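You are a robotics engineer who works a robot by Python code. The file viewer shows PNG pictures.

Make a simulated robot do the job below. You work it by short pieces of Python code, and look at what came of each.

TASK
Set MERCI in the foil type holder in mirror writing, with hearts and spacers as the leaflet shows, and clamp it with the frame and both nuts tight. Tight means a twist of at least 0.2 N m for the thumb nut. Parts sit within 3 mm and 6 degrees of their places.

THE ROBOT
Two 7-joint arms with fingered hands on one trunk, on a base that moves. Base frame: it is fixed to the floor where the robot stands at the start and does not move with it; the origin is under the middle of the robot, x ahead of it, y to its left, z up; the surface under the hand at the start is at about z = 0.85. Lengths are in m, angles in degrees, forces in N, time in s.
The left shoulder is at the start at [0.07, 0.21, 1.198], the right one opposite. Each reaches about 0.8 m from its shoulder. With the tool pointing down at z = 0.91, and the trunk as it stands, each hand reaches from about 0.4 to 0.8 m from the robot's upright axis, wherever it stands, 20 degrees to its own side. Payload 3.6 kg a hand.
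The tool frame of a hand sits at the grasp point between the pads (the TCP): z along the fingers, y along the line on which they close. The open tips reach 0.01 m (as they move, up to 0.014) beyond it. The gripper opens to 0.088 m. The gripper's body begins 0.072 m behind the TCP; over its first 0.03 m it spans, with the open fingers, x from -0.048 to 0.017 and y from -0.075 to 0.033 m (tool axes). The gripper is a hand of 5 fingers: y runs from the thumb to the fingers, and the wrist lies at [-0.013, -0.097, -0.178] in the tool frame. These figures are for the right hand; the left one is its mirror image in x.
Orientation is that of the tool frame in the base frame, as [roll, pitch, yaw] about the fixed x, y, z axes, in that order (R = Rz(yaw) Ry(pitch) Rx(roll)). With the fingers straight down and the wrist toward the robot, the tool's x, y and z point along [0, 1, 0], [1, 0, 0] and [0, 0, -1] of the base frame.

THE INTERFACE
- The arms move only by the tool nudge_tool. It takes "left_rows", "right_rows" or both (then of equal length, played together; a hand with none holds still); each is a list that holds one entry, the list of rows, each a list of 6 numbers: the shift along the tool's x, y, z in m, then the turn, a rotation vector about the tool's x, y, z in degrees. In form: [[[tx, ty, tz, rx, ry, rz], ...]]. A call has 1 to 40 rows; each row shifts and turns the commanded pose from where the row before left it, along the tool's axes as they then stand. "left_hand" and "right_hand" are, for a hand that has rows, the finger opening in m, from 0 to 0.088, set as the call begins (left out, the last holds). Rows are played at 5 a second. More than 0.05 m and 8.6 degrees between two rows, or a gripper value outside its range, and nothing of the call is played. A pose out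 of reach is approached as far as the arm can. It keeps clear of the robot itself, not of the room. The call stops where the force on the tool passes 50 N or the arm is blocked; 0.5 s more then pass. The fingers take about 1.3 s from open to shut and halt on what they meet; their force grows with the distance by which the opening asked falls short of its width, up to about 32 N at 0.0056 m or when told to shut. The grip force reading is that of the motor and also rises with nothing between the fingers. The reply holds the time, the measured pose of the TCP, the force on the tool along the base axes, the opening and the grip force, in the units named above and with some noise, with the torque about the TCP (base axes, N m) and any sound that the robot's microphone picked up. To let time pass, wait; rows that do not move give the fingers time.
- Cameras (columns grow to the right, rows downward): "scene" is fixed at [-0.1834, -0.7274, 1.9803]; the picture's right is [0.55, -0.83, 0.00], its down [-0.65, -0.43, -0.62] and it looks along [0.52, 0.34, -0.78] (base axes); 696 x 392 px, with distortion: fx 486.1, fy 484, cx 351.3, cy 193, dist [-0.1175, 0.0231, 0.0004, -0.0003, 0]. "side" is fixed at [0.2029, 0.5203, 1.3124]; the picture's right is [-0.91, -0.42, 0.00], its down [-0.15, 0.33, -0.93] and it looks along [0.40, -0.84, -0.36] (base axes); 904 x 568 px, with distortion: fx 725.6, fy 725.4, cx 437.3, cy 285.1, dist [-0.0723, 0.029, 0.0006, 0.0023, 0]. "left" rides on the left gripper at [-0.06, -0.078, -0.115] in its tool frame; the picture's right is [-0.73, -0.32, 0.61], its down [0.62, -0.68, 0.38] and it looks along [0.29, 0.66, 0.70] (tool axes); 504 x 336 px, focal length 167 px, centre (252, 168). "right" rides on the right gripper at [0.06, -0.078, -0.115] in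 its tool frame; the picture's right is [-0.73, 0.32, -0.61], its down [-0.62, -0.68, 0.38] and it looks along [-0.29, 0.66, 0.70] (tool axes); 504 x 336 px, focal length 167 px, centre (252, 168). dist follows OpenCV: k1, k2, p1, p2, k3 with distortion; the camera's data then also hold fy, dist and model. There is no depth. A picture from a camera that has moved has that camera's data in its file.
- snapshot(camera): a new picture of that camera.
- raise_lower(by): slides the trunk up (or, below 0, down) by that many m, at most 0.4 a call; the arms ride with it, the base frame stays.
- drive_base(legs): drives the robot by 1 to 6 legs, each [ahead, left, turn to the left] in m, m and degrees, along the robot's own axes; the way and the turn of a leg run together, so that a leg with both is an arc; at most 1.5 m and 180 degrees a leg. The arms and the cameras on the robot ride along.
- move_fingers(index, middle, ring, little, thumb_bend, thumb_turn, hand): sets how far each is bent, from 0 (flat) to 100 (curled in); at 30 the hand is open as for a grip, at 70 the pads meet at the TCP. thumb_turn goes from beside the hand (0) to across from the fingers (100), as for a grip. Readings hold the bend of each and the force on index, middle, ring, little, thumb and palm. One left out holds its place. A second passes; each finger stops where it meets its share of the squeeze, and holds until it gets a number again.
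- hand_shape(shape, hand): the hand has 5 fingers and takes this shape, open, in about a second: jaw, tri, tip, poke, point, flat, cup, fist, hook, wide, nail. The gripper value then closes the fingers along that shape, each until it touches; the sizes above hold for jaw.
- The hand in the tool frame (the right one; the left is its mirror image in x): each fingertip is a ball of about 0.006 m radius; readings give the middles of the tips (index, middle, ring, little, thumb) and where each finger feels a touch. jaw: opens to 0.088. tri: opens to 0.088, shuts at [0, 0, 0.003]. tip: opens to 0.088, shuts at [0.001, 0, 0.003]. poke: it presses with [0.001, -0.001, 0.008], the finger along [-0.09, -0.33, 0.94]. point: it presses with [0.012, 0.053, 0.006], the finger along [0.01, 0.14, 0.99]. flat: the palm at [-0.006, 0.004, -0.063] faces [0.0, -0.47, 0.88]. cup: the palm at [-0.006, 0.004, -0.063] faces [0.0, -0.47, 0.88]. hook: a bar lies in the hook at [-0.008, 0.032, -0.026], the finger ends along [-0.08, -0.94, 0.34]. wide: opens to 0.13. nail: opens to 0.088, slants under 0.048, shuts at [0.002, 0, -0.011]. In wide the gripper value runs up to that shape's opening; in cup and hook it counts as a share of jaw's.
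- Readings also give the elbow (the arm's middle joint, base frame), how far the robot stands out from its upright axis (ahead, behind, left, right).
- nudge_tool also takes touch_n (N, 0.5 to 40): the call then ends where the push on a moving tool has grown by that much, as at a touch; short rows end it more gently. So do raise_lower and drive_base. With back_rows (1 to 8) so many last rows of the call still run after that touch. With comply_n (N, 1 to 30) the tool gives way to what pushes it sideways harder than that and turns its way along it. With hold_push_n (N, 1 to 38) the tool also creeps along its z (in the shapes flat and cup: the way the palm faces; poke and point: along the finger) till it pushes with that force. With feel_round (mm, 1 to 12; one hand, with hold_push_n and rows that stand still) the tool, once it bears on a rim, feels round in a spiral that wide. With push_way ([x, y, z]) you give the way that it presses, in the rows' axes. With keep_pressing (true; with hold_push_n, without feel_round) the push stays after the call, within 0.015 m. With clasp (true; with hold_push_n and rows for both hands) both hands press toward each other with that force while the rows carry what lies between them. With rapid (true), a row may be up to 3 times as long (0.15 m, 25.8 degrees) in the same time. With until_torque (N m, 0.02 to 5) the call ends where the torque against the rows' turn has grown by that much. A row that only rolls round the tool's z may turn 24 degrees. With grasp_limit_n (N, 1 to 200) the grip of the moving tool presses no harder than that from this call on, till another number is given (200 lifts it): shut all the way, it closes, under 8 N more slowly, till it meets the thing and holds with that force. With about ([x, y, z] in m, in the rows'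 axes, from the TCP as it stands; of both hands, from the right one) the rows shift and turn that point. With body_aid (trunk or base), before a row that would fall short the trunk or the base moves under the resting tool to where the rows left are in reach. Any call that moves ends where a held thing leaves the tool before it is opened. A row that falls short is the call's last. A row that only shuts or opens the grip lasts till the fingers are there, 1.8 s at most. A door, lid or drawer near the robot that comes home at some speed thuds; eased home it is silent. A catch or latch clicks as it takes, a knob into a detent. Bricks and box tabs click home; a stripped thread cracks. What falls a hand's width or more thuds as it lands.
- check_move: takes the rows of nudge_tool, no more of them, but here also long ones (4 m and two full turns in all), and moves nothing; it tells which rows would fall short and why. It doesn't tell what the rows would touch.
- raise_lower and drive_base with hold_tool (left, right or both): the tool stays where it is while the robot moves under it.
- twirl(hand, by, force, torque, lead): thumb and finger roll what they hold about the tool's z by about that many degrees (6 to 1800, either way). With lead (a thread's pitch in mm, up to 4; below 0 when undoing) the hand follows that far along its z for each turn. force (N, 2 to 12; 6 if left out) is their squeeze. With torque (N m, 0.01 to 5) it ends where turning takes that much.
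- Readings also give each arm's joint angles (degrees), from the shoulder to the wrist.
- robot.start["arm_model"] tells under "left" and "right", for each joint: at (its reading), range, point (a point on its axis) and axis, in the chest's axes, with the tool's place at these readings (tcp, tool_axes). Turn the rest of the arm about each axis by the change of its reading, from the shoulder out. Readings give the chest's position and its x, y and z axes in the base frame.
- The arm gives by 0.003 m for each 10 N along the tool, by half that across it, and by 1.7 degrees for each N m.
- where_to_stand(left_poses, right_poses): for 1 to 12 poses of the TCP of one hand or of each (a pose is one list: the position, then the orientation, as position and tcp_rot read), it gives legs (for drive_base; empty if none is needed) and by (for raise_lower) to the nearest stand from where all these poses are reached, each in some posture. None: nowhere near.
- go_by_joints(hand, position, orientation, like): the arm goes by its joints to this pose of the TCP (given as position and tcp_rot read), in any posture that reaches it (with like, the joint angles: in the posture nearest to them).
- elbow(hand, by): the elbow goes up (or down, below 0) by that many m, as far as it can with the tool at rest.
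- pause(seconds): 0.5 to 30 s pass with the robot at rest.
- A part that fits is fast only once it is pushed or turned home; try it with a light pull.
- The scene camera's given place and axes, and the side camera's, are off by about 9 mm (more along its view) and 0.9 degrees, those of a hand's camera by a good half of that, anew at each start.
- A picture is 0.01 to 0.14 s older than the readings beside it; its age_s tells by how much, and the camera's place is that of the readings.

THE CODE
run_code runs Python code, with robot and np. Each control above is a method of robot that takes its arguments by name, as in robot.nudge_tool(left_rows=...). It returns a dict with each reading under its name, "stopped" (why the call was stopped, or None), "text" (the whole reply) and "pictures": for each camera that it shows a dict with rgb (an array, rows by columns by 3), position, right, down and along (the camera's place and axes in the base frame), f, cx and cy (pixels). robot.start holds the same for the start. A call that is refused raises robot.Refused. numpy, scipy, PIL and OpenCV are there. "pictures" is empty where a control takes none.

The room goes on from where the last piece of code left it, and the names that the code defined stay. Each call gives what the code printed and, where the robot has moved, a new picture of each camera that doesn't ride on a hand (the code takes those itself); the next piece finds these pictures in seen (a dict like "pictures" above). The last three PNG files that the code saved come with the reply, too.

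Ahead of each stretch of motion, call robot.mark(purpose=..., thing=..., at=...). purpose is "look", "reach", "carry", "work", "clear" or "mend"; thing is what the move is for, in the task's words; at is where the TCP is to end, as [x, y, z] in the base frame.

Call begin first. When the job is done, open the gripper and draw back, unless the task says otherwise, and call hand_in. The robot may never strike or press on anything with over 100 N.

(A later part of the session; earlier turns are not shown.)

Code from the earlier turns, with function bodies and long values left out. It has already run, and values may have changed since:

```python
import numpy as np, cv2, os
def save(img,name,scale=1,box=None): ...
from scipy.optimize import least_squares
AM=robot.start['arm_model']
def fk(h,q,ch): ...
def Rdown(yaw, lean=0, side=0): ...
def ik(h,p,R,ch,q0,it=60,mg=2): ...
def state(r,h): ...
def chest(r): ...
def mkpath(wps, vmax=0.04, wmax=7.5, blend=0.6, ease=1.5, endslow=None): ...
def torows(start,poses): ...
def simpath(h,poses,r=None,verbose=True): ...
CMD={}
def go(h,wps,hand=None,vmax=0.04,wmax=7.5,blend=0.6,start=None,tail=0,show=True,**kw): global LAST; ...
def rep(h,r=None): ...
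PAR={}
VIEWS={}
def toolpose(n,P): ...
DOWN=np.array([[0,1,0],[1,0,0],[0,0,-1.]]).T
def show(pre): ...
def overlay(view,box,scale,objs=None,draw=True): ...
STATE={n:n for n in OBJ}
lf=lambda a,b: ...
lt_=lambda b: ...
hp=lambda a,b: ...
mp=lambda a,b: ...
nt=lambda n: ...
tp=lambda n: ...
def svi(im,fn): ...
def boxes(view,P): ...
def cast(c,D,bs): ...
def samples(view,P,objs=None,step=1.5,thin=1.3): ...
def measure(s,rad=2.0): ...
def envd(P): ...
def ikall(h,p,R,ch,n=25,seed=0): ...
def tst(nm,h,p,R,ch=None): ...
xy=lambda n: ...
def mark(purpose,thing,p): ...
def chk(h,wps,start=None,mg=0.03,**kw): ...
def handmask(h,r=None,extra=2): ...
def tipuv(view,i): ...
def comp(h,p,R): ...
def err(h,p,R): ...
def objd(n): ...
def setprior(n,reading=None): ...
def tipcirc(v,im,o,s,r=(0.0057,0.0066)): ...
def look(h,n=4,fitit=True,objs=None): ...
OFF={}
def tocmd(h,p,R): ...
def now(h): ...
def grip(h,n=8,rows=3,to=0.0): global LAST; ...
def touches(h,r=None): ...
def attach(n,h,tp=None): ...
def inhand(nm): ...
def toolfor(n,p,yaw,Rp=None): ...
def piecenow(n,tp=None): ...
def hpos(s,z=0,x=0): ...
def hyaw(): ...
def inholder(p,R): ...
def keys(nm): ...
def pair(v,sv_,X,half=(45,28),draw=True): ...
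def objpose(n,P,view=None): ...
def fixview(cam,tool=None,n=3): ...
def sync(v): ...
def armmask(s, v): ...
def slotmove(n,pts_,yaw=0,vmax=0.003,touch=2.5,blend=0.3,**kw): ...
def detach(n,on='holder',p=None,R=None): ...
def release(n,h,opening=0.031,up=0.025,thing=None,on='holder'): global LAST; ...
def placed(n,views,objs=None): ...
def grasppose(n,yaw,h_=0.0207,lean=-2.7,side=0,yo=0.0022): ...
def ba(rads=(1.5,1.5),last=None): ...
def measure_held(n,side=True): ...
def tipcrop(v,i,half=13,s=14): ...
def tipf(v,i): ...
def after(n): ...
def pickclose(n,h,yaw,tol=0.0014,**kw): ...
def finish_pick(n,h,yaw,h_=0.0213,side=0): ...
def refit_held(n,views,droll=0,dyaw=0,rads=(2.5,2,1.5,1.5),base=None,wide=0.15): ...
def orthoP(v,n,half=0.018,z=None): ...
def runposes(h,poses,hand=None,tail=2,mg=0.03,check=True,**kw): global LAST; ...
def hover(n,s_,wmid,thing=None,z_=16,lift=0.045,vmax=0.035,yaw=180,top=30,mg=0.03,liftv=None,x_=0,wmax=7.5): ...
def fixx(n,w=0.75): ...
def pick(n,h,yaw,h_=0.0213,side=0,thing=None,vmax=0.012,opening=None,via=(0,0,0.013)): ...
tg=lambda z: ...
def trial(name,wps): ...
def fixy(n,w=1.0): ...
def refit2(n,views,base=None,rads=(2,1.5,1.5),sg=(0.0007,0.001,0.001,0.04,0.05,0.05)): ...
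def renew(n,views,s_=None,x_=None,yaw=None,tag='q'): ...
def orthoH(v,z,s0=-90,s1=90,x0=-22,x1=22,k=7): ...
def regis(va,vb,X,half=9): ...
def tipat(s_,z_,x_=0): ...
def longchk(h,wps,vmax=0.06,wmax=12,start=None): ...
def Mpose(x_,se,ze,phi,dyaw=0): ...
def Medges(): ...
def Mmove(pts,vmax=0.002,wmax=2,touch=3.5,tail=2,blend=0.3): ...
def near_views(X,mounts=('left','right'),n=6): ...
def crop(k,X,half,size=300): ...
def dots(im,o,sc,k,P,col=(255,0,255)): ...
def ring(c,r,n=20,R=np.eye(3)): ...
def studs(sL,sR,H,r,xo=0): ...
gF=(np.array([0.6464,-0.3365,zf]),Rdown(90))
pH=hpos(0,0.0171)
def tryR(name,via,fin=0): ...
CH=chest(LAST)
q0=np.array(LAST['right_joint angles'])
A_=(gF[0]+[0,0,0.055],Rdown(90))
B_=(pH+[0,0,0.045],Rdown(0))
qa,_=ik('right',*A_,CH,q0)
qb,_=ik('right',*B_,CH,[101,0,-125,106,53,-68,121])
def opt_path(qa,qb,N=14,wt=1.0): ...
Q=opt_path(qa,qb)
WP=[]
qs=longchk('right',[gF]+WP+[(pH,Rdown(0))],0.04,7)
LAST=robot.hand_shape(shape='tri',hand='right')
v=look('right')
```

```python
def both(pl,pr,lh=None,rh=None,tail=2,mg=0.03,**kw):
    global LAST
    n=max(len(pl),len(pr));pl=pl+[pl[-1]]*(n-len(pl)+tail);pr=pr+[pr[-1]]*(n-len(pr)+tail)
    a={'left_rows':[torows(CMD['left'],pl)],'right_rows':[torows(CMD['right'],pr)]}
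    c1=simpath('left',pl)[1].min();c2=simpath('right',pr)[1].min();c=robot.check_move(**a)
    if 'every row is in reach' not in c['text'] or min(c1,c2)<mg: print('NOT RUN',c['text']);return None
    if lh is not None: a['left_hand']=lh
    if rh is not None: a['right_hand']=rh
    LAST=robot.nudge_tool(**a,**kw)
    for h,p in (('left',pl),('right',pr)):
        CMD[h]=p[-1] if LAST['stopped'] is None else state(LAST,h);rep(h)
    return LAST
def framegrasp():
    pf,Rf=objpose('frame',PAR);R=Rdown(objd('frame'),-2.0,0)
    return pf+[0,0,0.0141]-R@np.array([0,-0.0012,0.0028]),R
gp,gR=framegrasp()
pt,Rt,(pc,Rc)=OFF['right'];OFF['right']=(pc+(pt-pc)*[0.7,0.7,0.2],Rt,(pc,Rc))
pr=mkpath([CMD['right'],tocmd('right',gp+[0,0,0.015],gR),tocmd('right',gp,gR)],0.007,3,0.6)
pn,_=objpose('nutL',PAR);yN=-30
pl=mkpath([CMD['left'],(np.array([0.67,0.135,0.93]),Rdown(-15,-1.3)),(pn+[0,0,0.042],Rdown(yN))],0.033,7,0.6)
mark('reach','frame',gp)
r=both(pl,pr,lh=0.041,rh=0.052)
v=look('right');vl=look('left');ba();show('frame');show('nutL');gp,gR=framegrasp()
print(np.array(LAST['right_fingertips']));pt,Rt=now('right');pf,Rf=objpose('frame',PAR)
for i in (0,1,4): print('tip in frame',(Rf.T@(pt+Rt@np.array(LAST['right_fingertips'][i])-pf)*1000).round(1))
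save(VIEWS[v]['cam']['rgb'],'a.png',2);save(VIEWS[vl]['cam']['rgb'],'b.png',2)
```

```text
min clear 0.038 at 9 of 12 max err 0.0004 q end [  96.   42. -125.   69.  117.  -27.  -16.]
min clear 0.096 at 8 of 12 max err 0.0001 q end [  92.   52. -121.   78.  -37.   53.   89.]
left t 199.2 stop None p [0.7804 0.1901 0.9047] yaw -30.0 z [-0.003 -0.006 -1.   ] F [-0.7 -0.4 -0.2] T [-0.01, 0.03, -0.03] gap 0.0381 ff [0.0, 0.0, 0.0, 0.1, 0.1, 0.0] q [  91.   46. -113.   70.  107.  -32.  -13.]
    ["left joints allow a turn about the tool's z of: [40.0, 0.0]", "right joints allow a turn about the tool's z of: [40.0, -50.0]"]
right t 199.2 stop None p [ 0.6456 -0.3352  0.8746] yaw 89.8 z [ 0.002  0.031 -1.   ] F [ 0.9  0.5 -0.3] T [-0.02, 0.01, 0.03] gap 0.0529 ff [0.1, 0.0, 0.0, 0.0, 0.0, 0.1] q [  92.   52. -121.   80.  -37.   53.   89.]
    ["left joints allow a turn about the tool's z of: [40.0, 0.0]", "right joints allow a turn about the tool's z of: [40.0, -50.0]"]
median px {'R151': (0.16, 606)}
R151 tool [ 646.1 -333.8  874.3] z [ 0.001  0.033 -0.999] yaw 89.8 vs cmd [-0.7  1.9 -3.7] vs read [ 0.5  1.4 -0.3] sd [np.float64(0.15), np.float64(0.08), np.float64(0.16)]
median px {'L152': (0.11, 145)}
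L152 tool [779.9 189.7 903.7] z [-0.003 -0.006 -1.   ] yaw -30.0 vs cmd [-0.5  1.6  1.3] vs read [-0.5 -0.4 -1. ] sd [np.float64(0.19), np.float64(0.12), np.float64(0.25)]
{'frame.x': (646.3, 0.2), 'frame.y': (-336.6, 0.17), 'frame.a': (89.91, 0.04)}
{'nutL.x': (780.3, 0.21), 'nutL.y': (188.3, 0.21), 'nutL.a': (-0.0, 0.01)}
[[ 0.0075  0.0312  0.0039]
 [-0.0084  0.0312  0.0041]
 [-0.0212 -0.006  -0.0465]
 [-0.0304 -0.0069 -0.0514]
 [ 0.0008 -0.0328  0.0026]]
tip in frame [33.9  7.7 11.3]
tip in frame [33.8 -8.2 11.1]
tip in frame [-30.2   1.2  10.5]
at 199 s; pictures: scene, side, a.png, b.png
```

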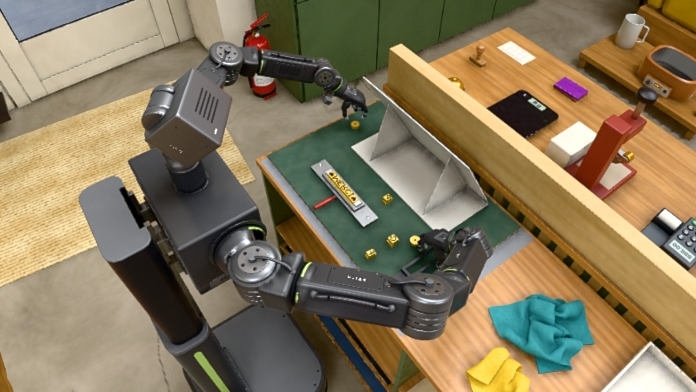

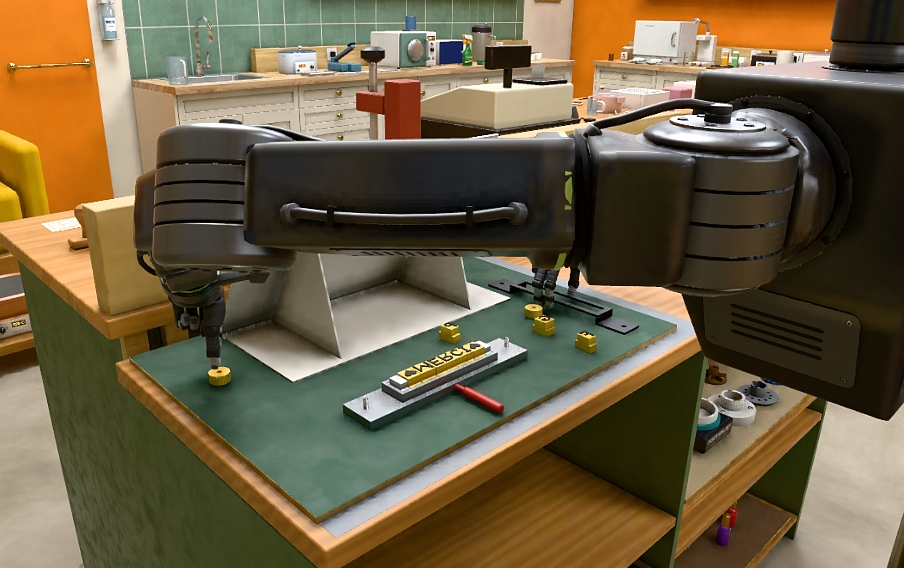

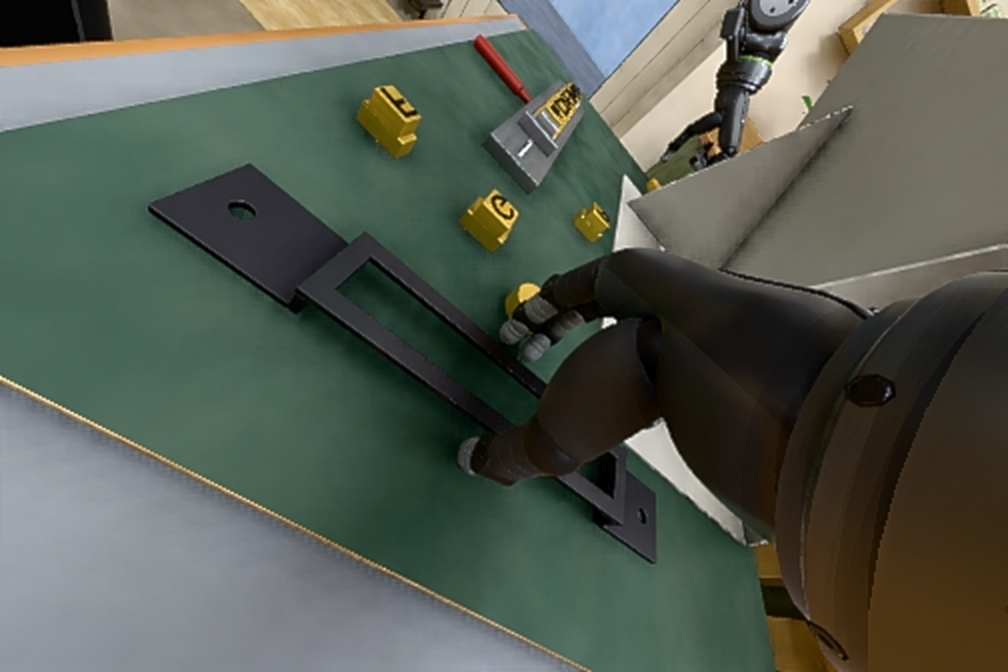

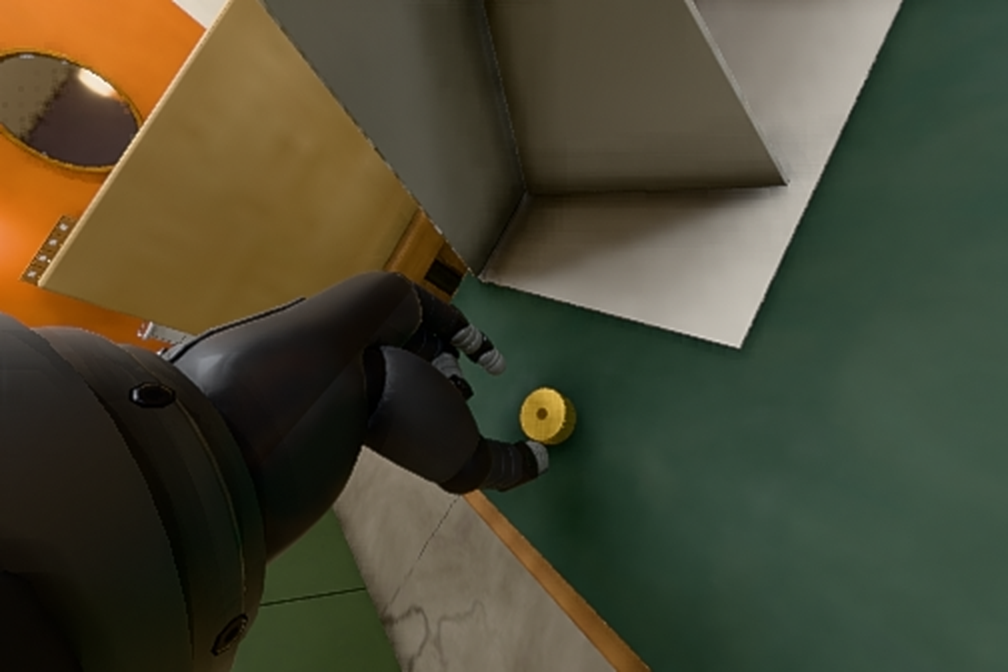

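```python
def framegrasp():
    pf,Rf=objpose('frame',PAR);R=Rdown(objd('frame'),-1.5,0)
    return pf+[0,0,0.0141]-R@np.array([0,-0.0008,0.0034]),R
gp,gR=framegrasp();gF=(gp,gR)
def tryR(name,via,vm=0.04,wm=7):
    print(name)
    wps=[gF,(gF[0]+[0,0,0.055],gF[1])]+via+[(pH+[0,0,0.04],Rdown(0,-1.5)),(pH,Rdown(0,-1.5))]
    qs=longchk('right',wps,vm,wm)
for X_,Y_,yw in [(0.53,-0.07,85),(0.53,-0.05,90),(0.55,-0.05,90),(0.51,-0.05,90),(0.53,-0.10,90),(0.55,-0.02,90),(0.52,-0.02,90),(0.50,-0.10,85),(0.57,-0.03,90)]:
    tryR(f'{X_} {Y_} {yw}',[(np.array([X_,Y_,0.937]),Rdown(yw,-1.5))])
tryR('opt',WP[1:-1])
```

```text
0.53 -0.07 85
min clear 0.091 at 3 of 22 max err 0.0004 q end [ 124.  -23. -146.  107.   62.  -41.  145.]
    22 every row is in reach
0.53 -0.05 90
min clear 0.085 at 3 of 23 max err 0.0004 q end [ 124.  -23. -146.  107.   62.  -41.  145.]
    23 every row is in reach
0.55 -0.05 90
min clear 0.079 at 3 of 23 max err 0.0004 q end [ 124.  -23. -146.  107.   62.  -41.  145.]
    23 every row is in reach
0.51 -0.05 90
min clear 0.091 at 3 of 24 max err 0.0004 q end [ 124.  -23. -146.  107.   62.  -41.  145.]
    24 every row is in reach
0.53 -0.1 90
min clear 0.092 at 3 of 22 max err 0.0005 q end [ 121.  -20. -144.  107.   61.  -44.  142.]
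    22 every row is in reach
0.55 -0.02 90
min clear 0.076 at 3 of 24 max err 0.0003 q end [ 124.  -23. -146.  107.   62.  -41.  145.]
    24 every row is in reach
0.52 -0.02 90
min clear 0.085 at 3 of 24 max err 0.0003 q end [ 124.  -23. -146.  107.   62.  -41.  145.]
    24 every row is in reach
0.5 -0.1 85
min clear 0.1 at 2 of 22 max err 0.0005 q end [ 120.  -18. -143.  107.   61.  -46.  141.]
    22 right hand would fall short: row 11, 12, 13, 14, 15, 16, 17, 18, 19, 20, 21 (row 11: joint 6, 7 at its end (1 is at the shoulder); short by 0.008 m and 6.0 degrees; another posture of the arm reaches the last pose; with body_aid the robot looks for a place from which the rows are in reach)
0.57 -0.03 90
min clear 0.071 at 3 of 24 max err 0.0003 q end [ 124.  -23. -146.  107.   62.  -41.  145.]
    24 every row is in reach
opt
min clear 0.063 at 3 of 27 max err 0.0003 q end [ 124.  -23. -146.  107.   62.  -41.  145.]
    27 every row is in reach
at 199 s; pictures: scene, side
```

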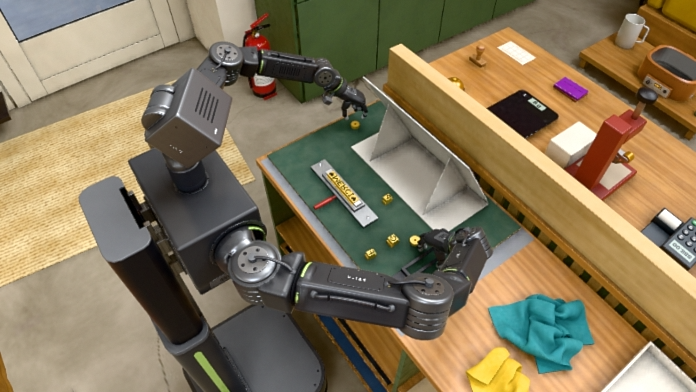

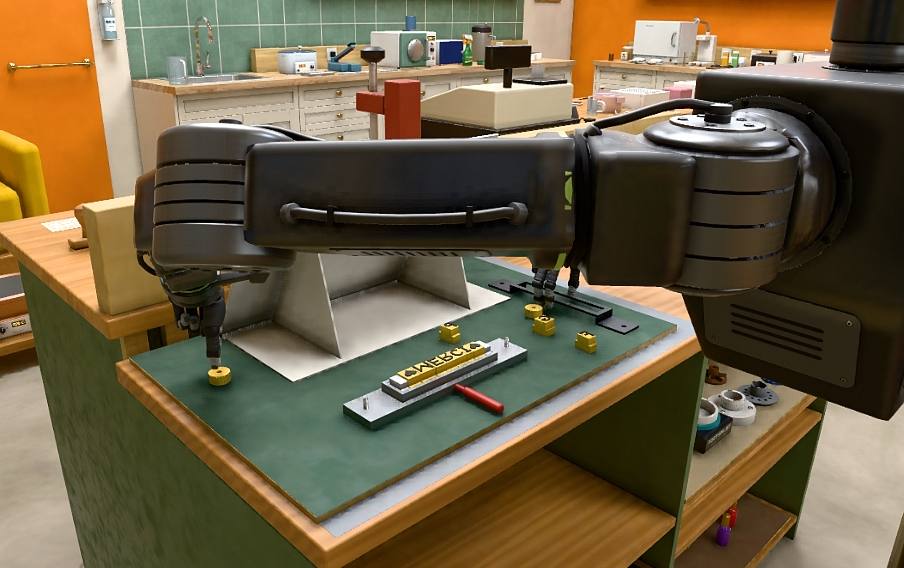

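```python
r=go('right',[tocmd('right',gp+[0,0,0.0003],gR)],vmax=0.003,wmax=2,blend=0.3,hand=0.047,tail=1)
v=look('right');pt,Rt=now('right')
T=[]
for i in (0,1,4):
    T.append((Rf.T@(pt+Rt@np.array(LAST['right_fingertips'][i])-pf)*1000));print('tip in frame',T[-1].round(1))
T=np.array(T)
if np.abs(T[:,2]-14.1).max()<1.5:
    grip('right',12,rows=3);print(np.array(LAST['right_fingertips']),touches('right'))
    v=look('right',objs=[o for k,o in STATE.items() if k!='frame']);pt,Rt=now('right')
    for i in (0,1,4): print('touch in frame',(Rf.T@(pt+Rt@touches('right')[i]-pf)*1000).round(1))
svi(overlay(v,(60,60,380,300),4),'a.png')
```

```text
right t 200.3 stop None p [ 0.6471 -0.3375  0.88  ] yaw 89.8 z [ 0.     0.031 -1.   ] F [ 0.1 -0.3 -1.5] T [-0.01, -0.01, 0.01] gap 0.0462 ff [0.0, 0.0, 0.1, 0.1, 0.0, 0.0] q [  93.   52. -121.   79.  -37.   53.   90.]
    ["right joints allow a turn about the tool's z of: [40.0, -40.0]"]
median px {'R153': (0.15, 591)}
R153 tool [ 647.3 -336.   878.6] z [-0.     0.033 -0.999] yaw 89.8 vs cmd [ 0.2  1.4 -3. ] vs read [ 0.2  1.5 -1.4] sd [np.float64(0.14), np.float64(0.08), np.float64(0.17)]
tip in frame [30.3  5.8 15.3]
tip in frame [29.2 -8.3 16.6]
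tip in frame [-29.   -1.6  14.4]
at 200 s; pictures: scene, side, a.png
```

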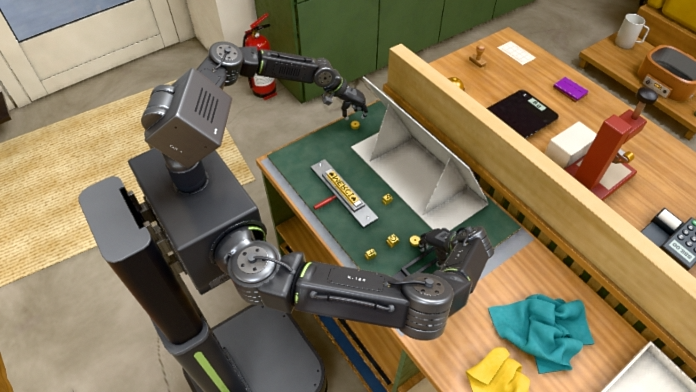

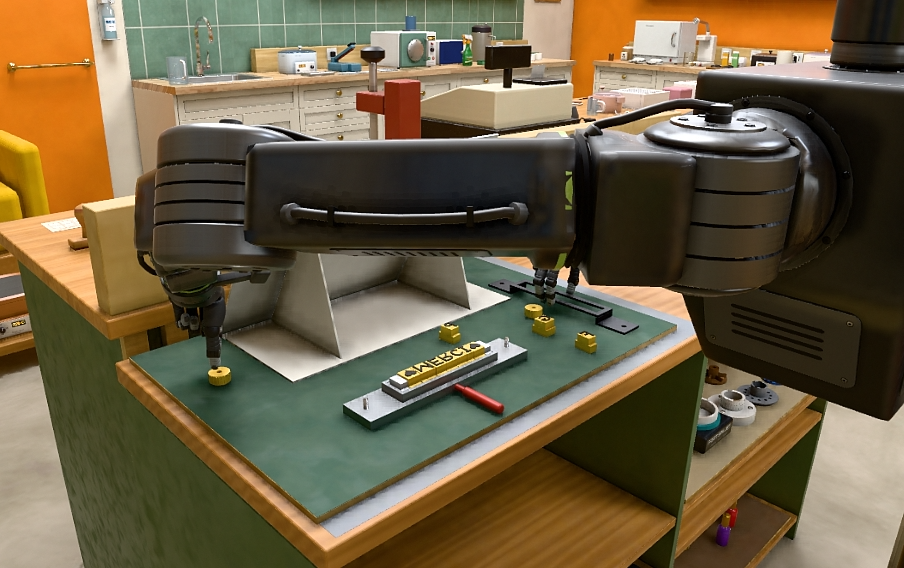

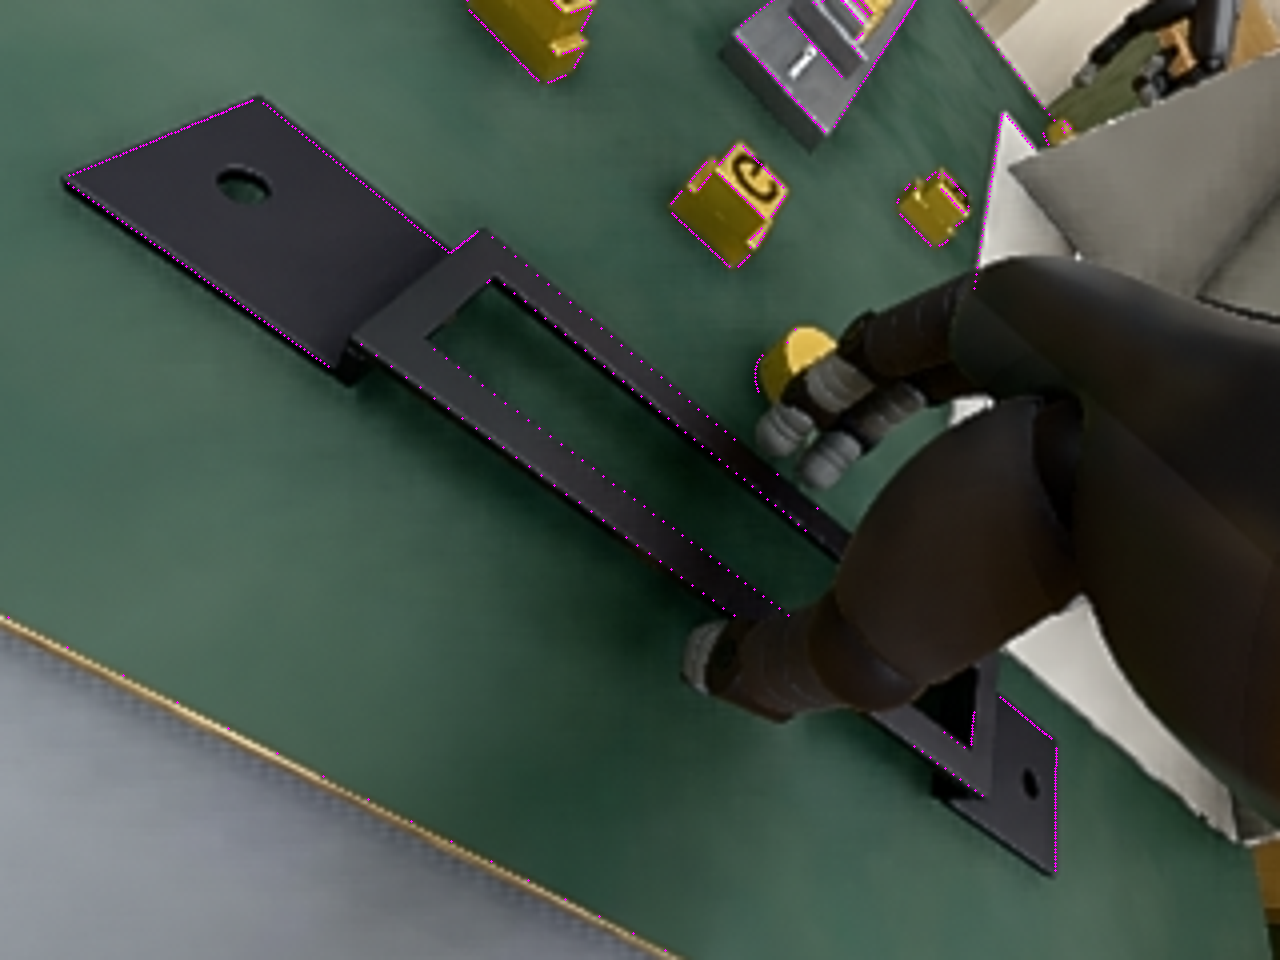

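```python
p,R=CMD['right'];poses=[(p-[0,0,0.0008],R)]*4
LAST=robot.nudge_tool(right_rows=[torows(CMD['right'],poses)],right_hand=0.0,grasp_limit_n=12);CMD['right']=poses[-1] if LAST['stopped'] is None else state(LAST,'right');rep('right')
print(np.array(LAST['right_fingertips']),touches('right'),LAST['right_grasp_force'])
v=look('right',objs=[o for k,o in STATE.items() if k!='frame']);pt,Rt=now('right')
for i in (0,1,4): print('touch in frame',(Rf.T@(pt+Rt@touches('right')[i]-pf)*1000).round(1))
svi(overlay(v,(60,60,380,300),4),'a.png')
```

```text
right t 201.9 stop None p [ 0.6469 -0.3374  0.8775] yaw 89.8 z [ 0.     0.031 -1.   ] F [ 0.   0.5 -0.2] T [-0.02, 0.03, -0.02] gap 0.0349 ff [6.2, 5.6, 0.0, 0.1, 11.1, 0.0] q [  93.   52. -121.   79.  -37.   53.   89.]
    ["right joints allow a turn about the tool's z of: [40.0, -40.0]"]
[[ 0.0068  0.0241  0.0031]
 [-0.007   0.024   0.0029]
 [-0.021  -0.0066 -0.0533]
 [-0.0303 -0.0072 -0.0575]
 [-0.0007 -0.0231  0.0025]] [array([0.0061, 0.0198, 0.0034]), array([-0.0067,  0.0196,  0.0028]), None, None, array([-0.0006, -0.0199,  0.0035])] 12.5
median px {'R154': (0.18, 446)}
R154 tool [ 647.2 -336.2  877.9] z [-0.     0.033 -0.999] yaw 89.7 vs cmd [ 0.1  1.2 -3. ] vs read [0.3 1.2 0.4] sd [np.float64(0.14), np.float64(0.09), np.float64(0.19)]
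touch in frame [20.3  5.2 15. ]
touch in frame [20.  -7.6 15.5]
touch in frame [-19.4  -1.4  13.6]
at 202 s; pictures: scene, side, a.png
```

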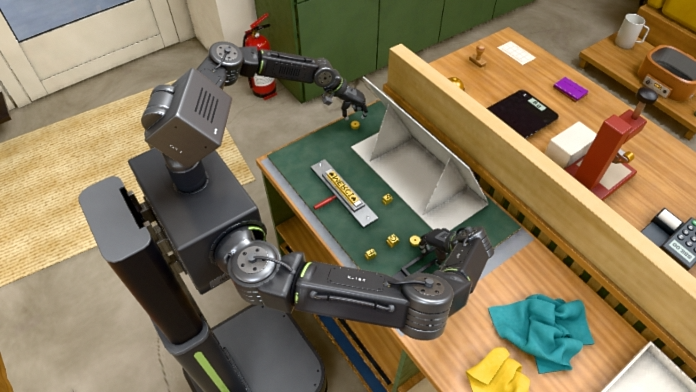

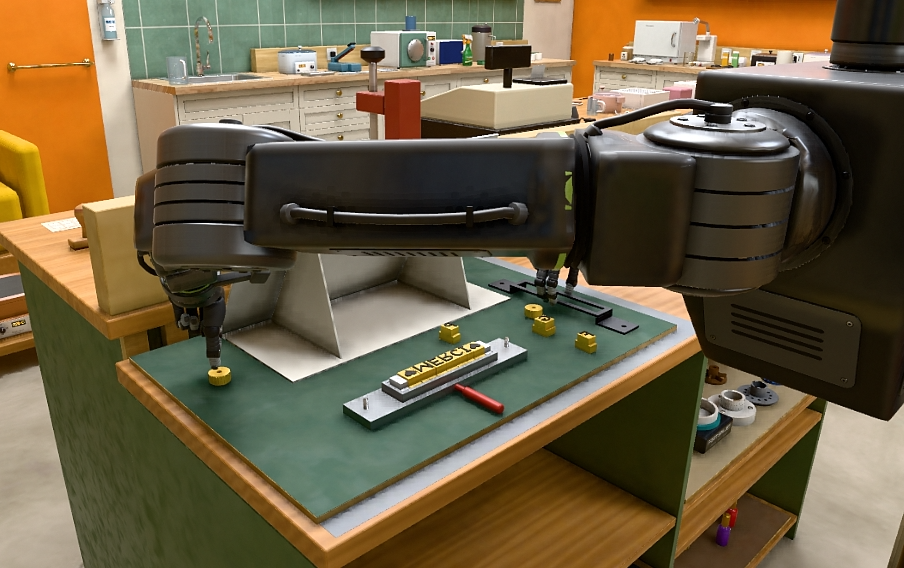

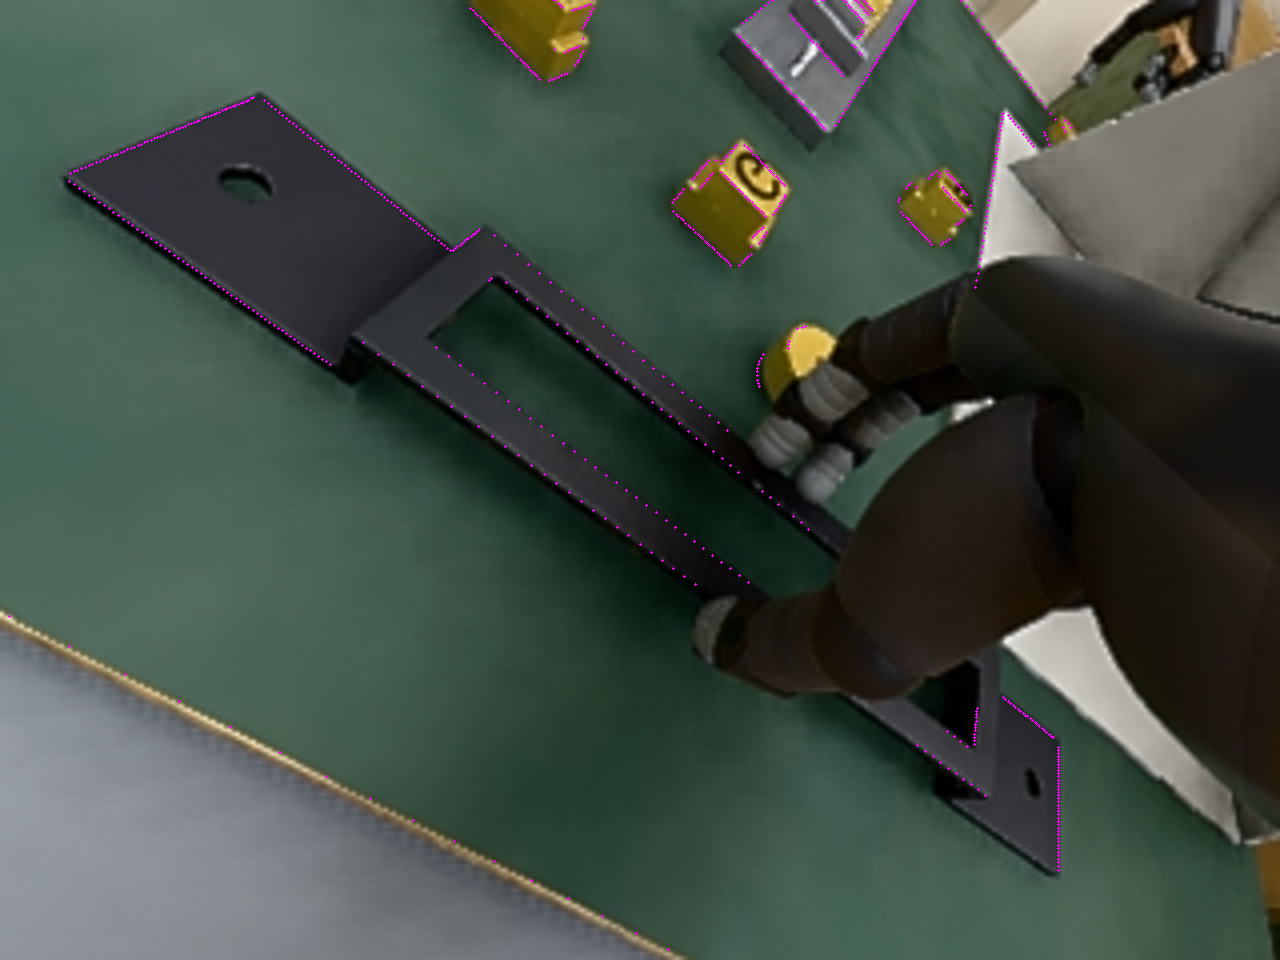

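```python
nm=attach('frame','right');show(nm);BASE_F=inhand(nm)
mark('carry','frame',pH)
p,R=CMD['right']
poses=mkpath([CMD['right'],(p+[0,0,0.025],R),(p+[-0.025,0.012,0.06],R)],0.015,5,0.6)
r=runposes('right',poses,tail=2);print(touches('right'),LAST.get('right_mean force'))
v=look('right')
refit2('frame',[v],base=BASE_F,sg=(0.001,0.001,0.001,0.02,0.03,0.05),rads=(4,3,2,1.5));print(piecenow('frame'))
svi(overlay(v,(60,60,380,300),4),'a.png')
```

```text
{'frame_h155.x': (-1.0, 0.0), 'frame_h155.y': (0.9, 0.0), 'frame_h155.a': (0.16, 0.0), 'frame_h155.z': (-17.7, 0.0), 'frame_h155.rx': (-0.03, 0.0), 'frame_h155.ry': (1.87, 0.0)}
min clear 0.098 at 0 of 7 max err 0.0003 q end [ 103.   58. -123.   91.  -42.   55.   99.]
right t 204.0 stop None p [ 0.6219 -0.3257  0.9386] yaw 89.8 z [ 0.     0.031 -1.   ] F [-0.5 -0.6 -2.2] T [0.01, -0.03, 0.0] gap 0.0302 ff [5.2, 5.4, 0.1, 0.0, 9.8, 0.0] q [ 103.   59. -122.   92.  -42.   54.  100.]
    ["right joints allow a turn about the tool's z of: [40.0, -50.0]"]
[array([0.0097, 0.0224, 0.0099]), array([-0.0062,  0.0221,  0.0095]), None, None, array([ 0.0001, -0.018 ,  0.0032])] [-0.06, 0.11, -2.32]
median px {'R156': (0.14, 386)}
R156 tool [ 621.5 -325.   938.4] z [ 0.001  0.032 -0.999] yaw 89.8 vs cmd [-0.6  0.5 -2.4] vs read [-0.5  0.8 -0.2] sd [np.float64(0.17), np.float64(0.1), np.float64(0.18)]
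median px {'R156': (0.11, 144)}
{'frame_h155.x': (-1.9, 0.5), 'frame_h155.y': (1.0, 0.82), 'frame_h155.a': (-0.91, 0.38), 'frame_h155.z': (-18.9, 0.68), 'frame_h155.rx': (1.06, 0.62), 'frame_h155.ry': (8.85, 0.82)}
(array([ 0.62045323, -0.32621327,  0.91945545]), array([[ 0.01764537, -0.99962495,  0.02094262],
       [ 0.9923561 ,  0.02006809,  0.12176468],
       [-0.12213929,  0.01863395,  0.99233803]]))
at 204 s; pictures: scene, side, a.png
```

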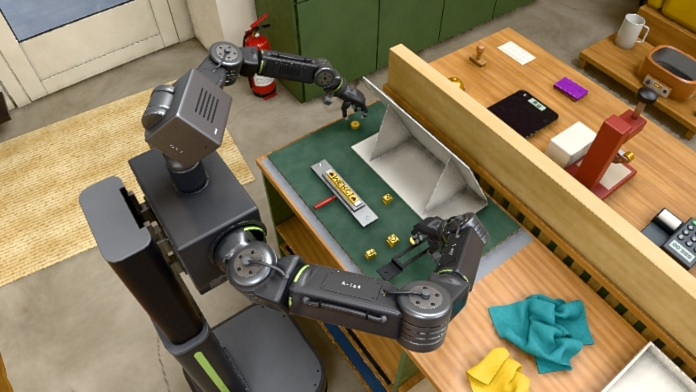

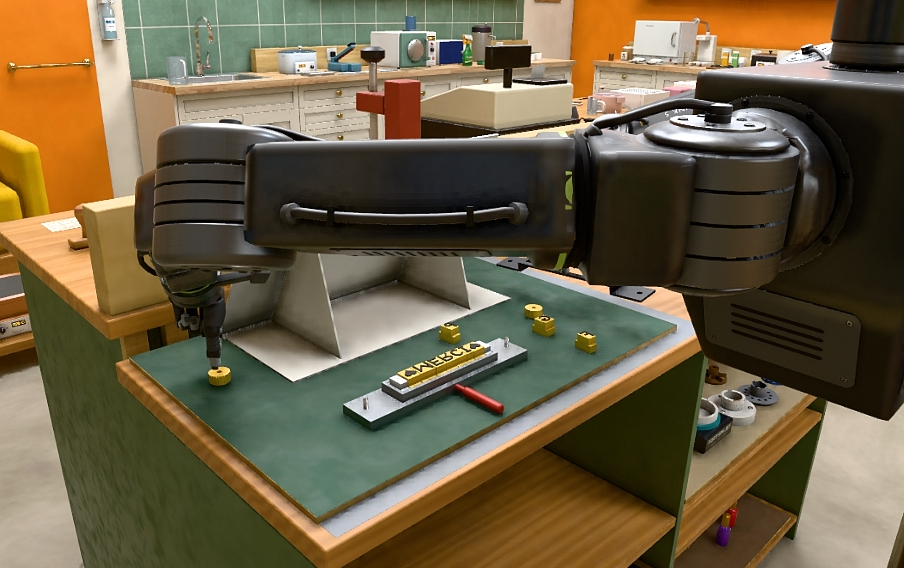

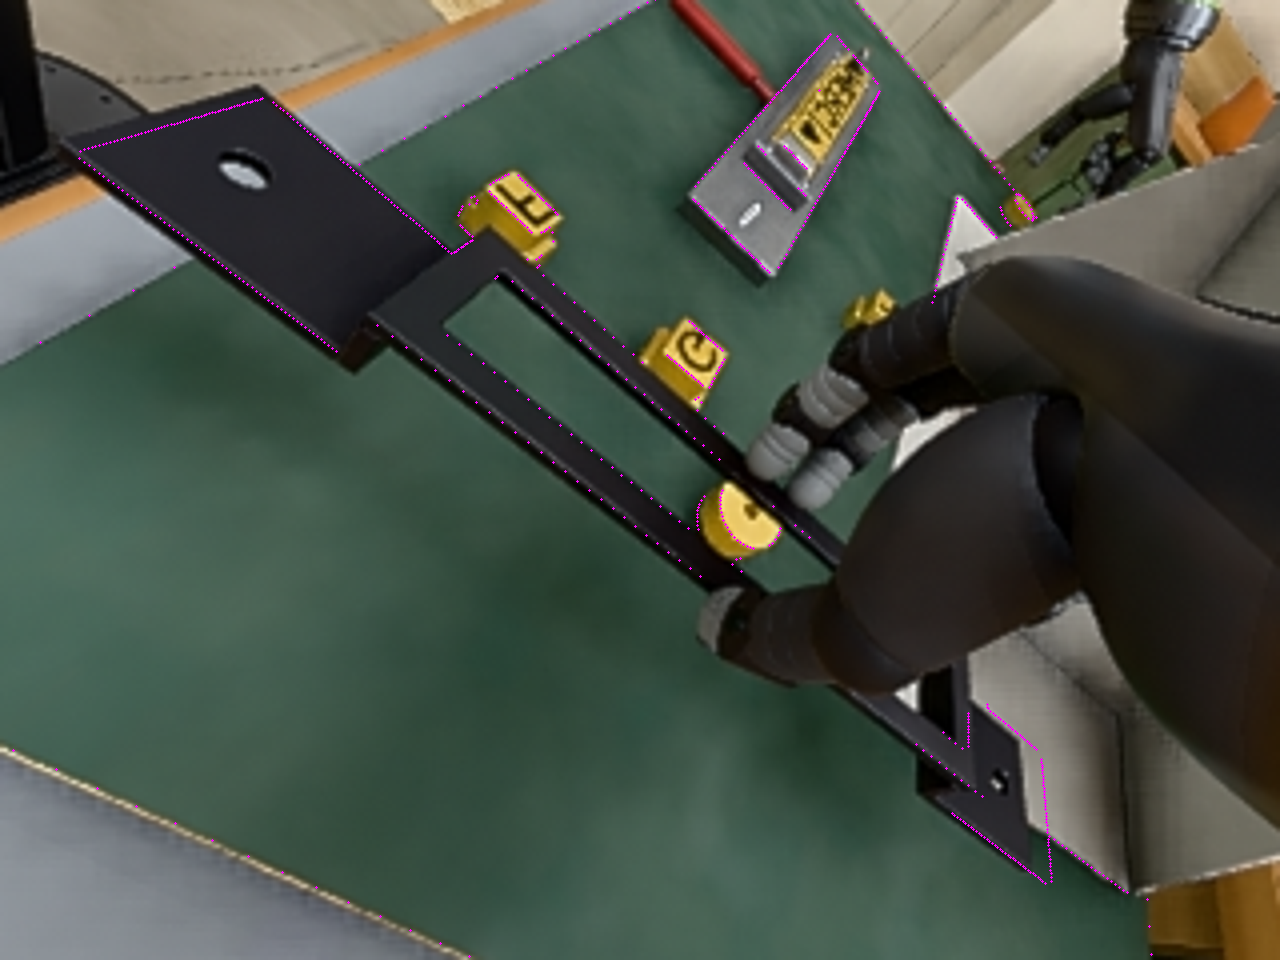

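```python
nm=STATE['frame']
for k,val in (('z',-0.0215),('ry',np.radians(11)),('x',0.0),('rx',0),('a',0),('y',0.001)): PAR[nm+'.'+k]=val
refit2('frame',[v],sg=(0.003,0.003,0.003,0.03,0.03,0.1),rads=(5,4,3,2,1.5));print(piecenow('frame'))
print(np.array(LAST['right_fingertips']))
pl,Rl=inhand(nm)
for i in (0,1,4): print('touch in frame',(Rl.T@(DOWN@touches('right')[i]-pl)*1000).round(1))
svi(overlay(v,(60,60,380,300),4),'a.png')
svi(overlay(v,(220,150,300,240),10,draw=False),'b.png')
```

```text
median px {'R156': (0.06, 171)}
{'frame_h155.x': (-0.5, 0.56), 'frame_h155.y': (1.9, 1.0), 'frame_h155.a': (0.13, 0.27), 'frame_h155.z': (-21.7, 0.75), 'frame_h155.rx': (2.78, 0.43), 'frame_h155.ry': (9.48, 0.72)}
(array([ 0.61963305, -0.32476433,  0.91667095]), array([[-0.0030104 , -0.99884207,  0.04801513],
       [ 0.99111727,  0.00340376,  0.13294725],
       [-0.13295674,  0.04798885,  0.98995938]]))
[[ 0.0069  0.0206  0.003 ]
 [-0.0082  0.0228  0.0041]
 [-0.0216 -0.0052 -0.0551]
 [-0.031  -0.0039 -0.0594]
 [ 0.0001 -0.0209  0.0018]]
touch in frame [20.7  8.4 15.1]
touch in frame [20.2 -7.4 16.2]
touch in frame [-20.3  -0.9  15.5]
at 204 s; pictures: a.png, b.png
```

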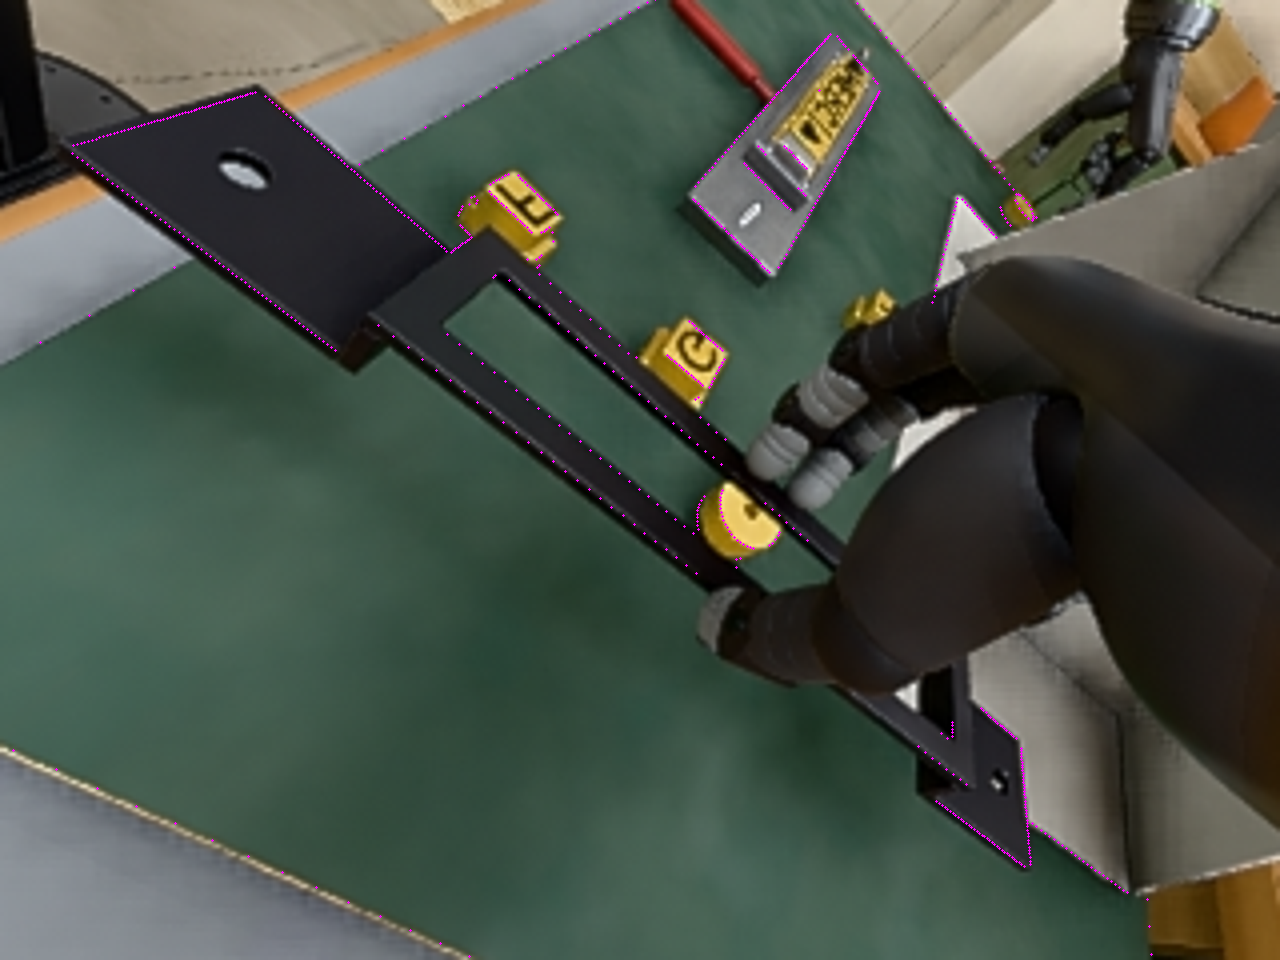

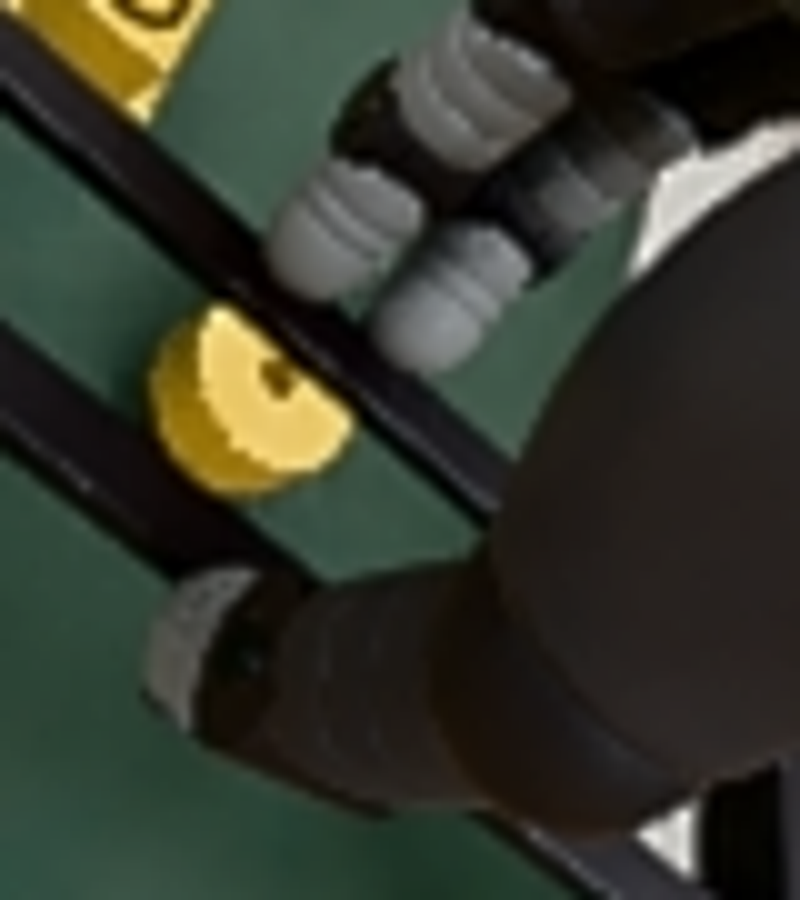

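```python
tg_=toolfor('frame',np.array([0.620,-0.338,PAR['z0']]),90);print(tg_[0],tg_[1][:,2])
mark('mend','frame',tg_[0])
r=go('right',[tocmd('right',tg_[0]+[0,0,0.03],tg_[1]),tocmd('right',tg_[0]+[0,0,0.008],tg_[1]),tocmd('right',tg_[0]+[0,0,-0.001],tg_[1])],vmax=0.009,wmax=3,blend=0.5,touch_n=3.5,tail=1)
print(touches('right'))
v=look('right');refit2('frame',[v],sg=(0.002,0.002,0.002,0.02,0.03,0.1),rads=(4,3,2,1.5));print(piecenow('frame'))
svi(overlay(v,(60,60,380,300),4),'a.png')
```

```text
[ 0.62081376 -0.34108654  0.88174593] [ 0.04836384  0.16456469 -0.98517988]
right t 207.3 stop stopped in row 10 (right hand): the force on the tool changed by as much as was asked; the commanded pose now lies on the row's line, as far along as the tool got p [ 0.6204 -0.3415  0.8811] yaw 90.1 z [ 0.051  0.158 -0.986] F [ 0.3  0.6 -1.6] T [-0.02, 0.03, 0.01] gap 0.0308 ff [4.9, 6.7, 0.1, 0.0, 11.0, 0.0] q [  91.   60. -119.   86.  -32.   51.   82.]
    ["right joints allow a turn about the tool's z of: [40.0, -70.0]", "stopped in row 10 (right hand): the force on the tool changed by as much as was asked; the commanded pose now lies on the row's line, as far along as the tool got"]
[array([0.0101, 0.0208, 0.009 ]), array([-0.0024,  0.0208,  0.0093]), None, None, array([ 0.0006, -0.0176,  0.0026])]
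median px {'R157': (0.18, 349)}
R157 tool [ 620.9 -339.3  881.7] z [ 0.05   0.159 -0.986] yaw 90.1 vs cmd [0.5 2.2 0.6] vs read [0.5 2.2 0.6] sd [np.float64(0.16), np.float64(0.1), np.float64(0.17)]
median px {'R157': (0.07, 158)}
{'frame_h155.x': (-1.1, 0.56), 'frame_h155.y': (1.4, 1.02), 'frame_h155.a': (-0.5, 0.45), 'frame_h155.z': (-21.3, 0.74), 'frame_h155.rx': (2.9, 0.74), 'frame_h155.ry': (9.0, 0.85)}
(array([ 0.6205579 , -0.33691802,  0.86040146]), array([[ 0.01000416, -0.99994853,  0.00168795],
       [ 0.99994447,  0.0099985 , -0.00332897],
       [ 0.00331192,  0.00172116,  0.99999303]]))
at 207 s; pictures: scene, side, a.png
```

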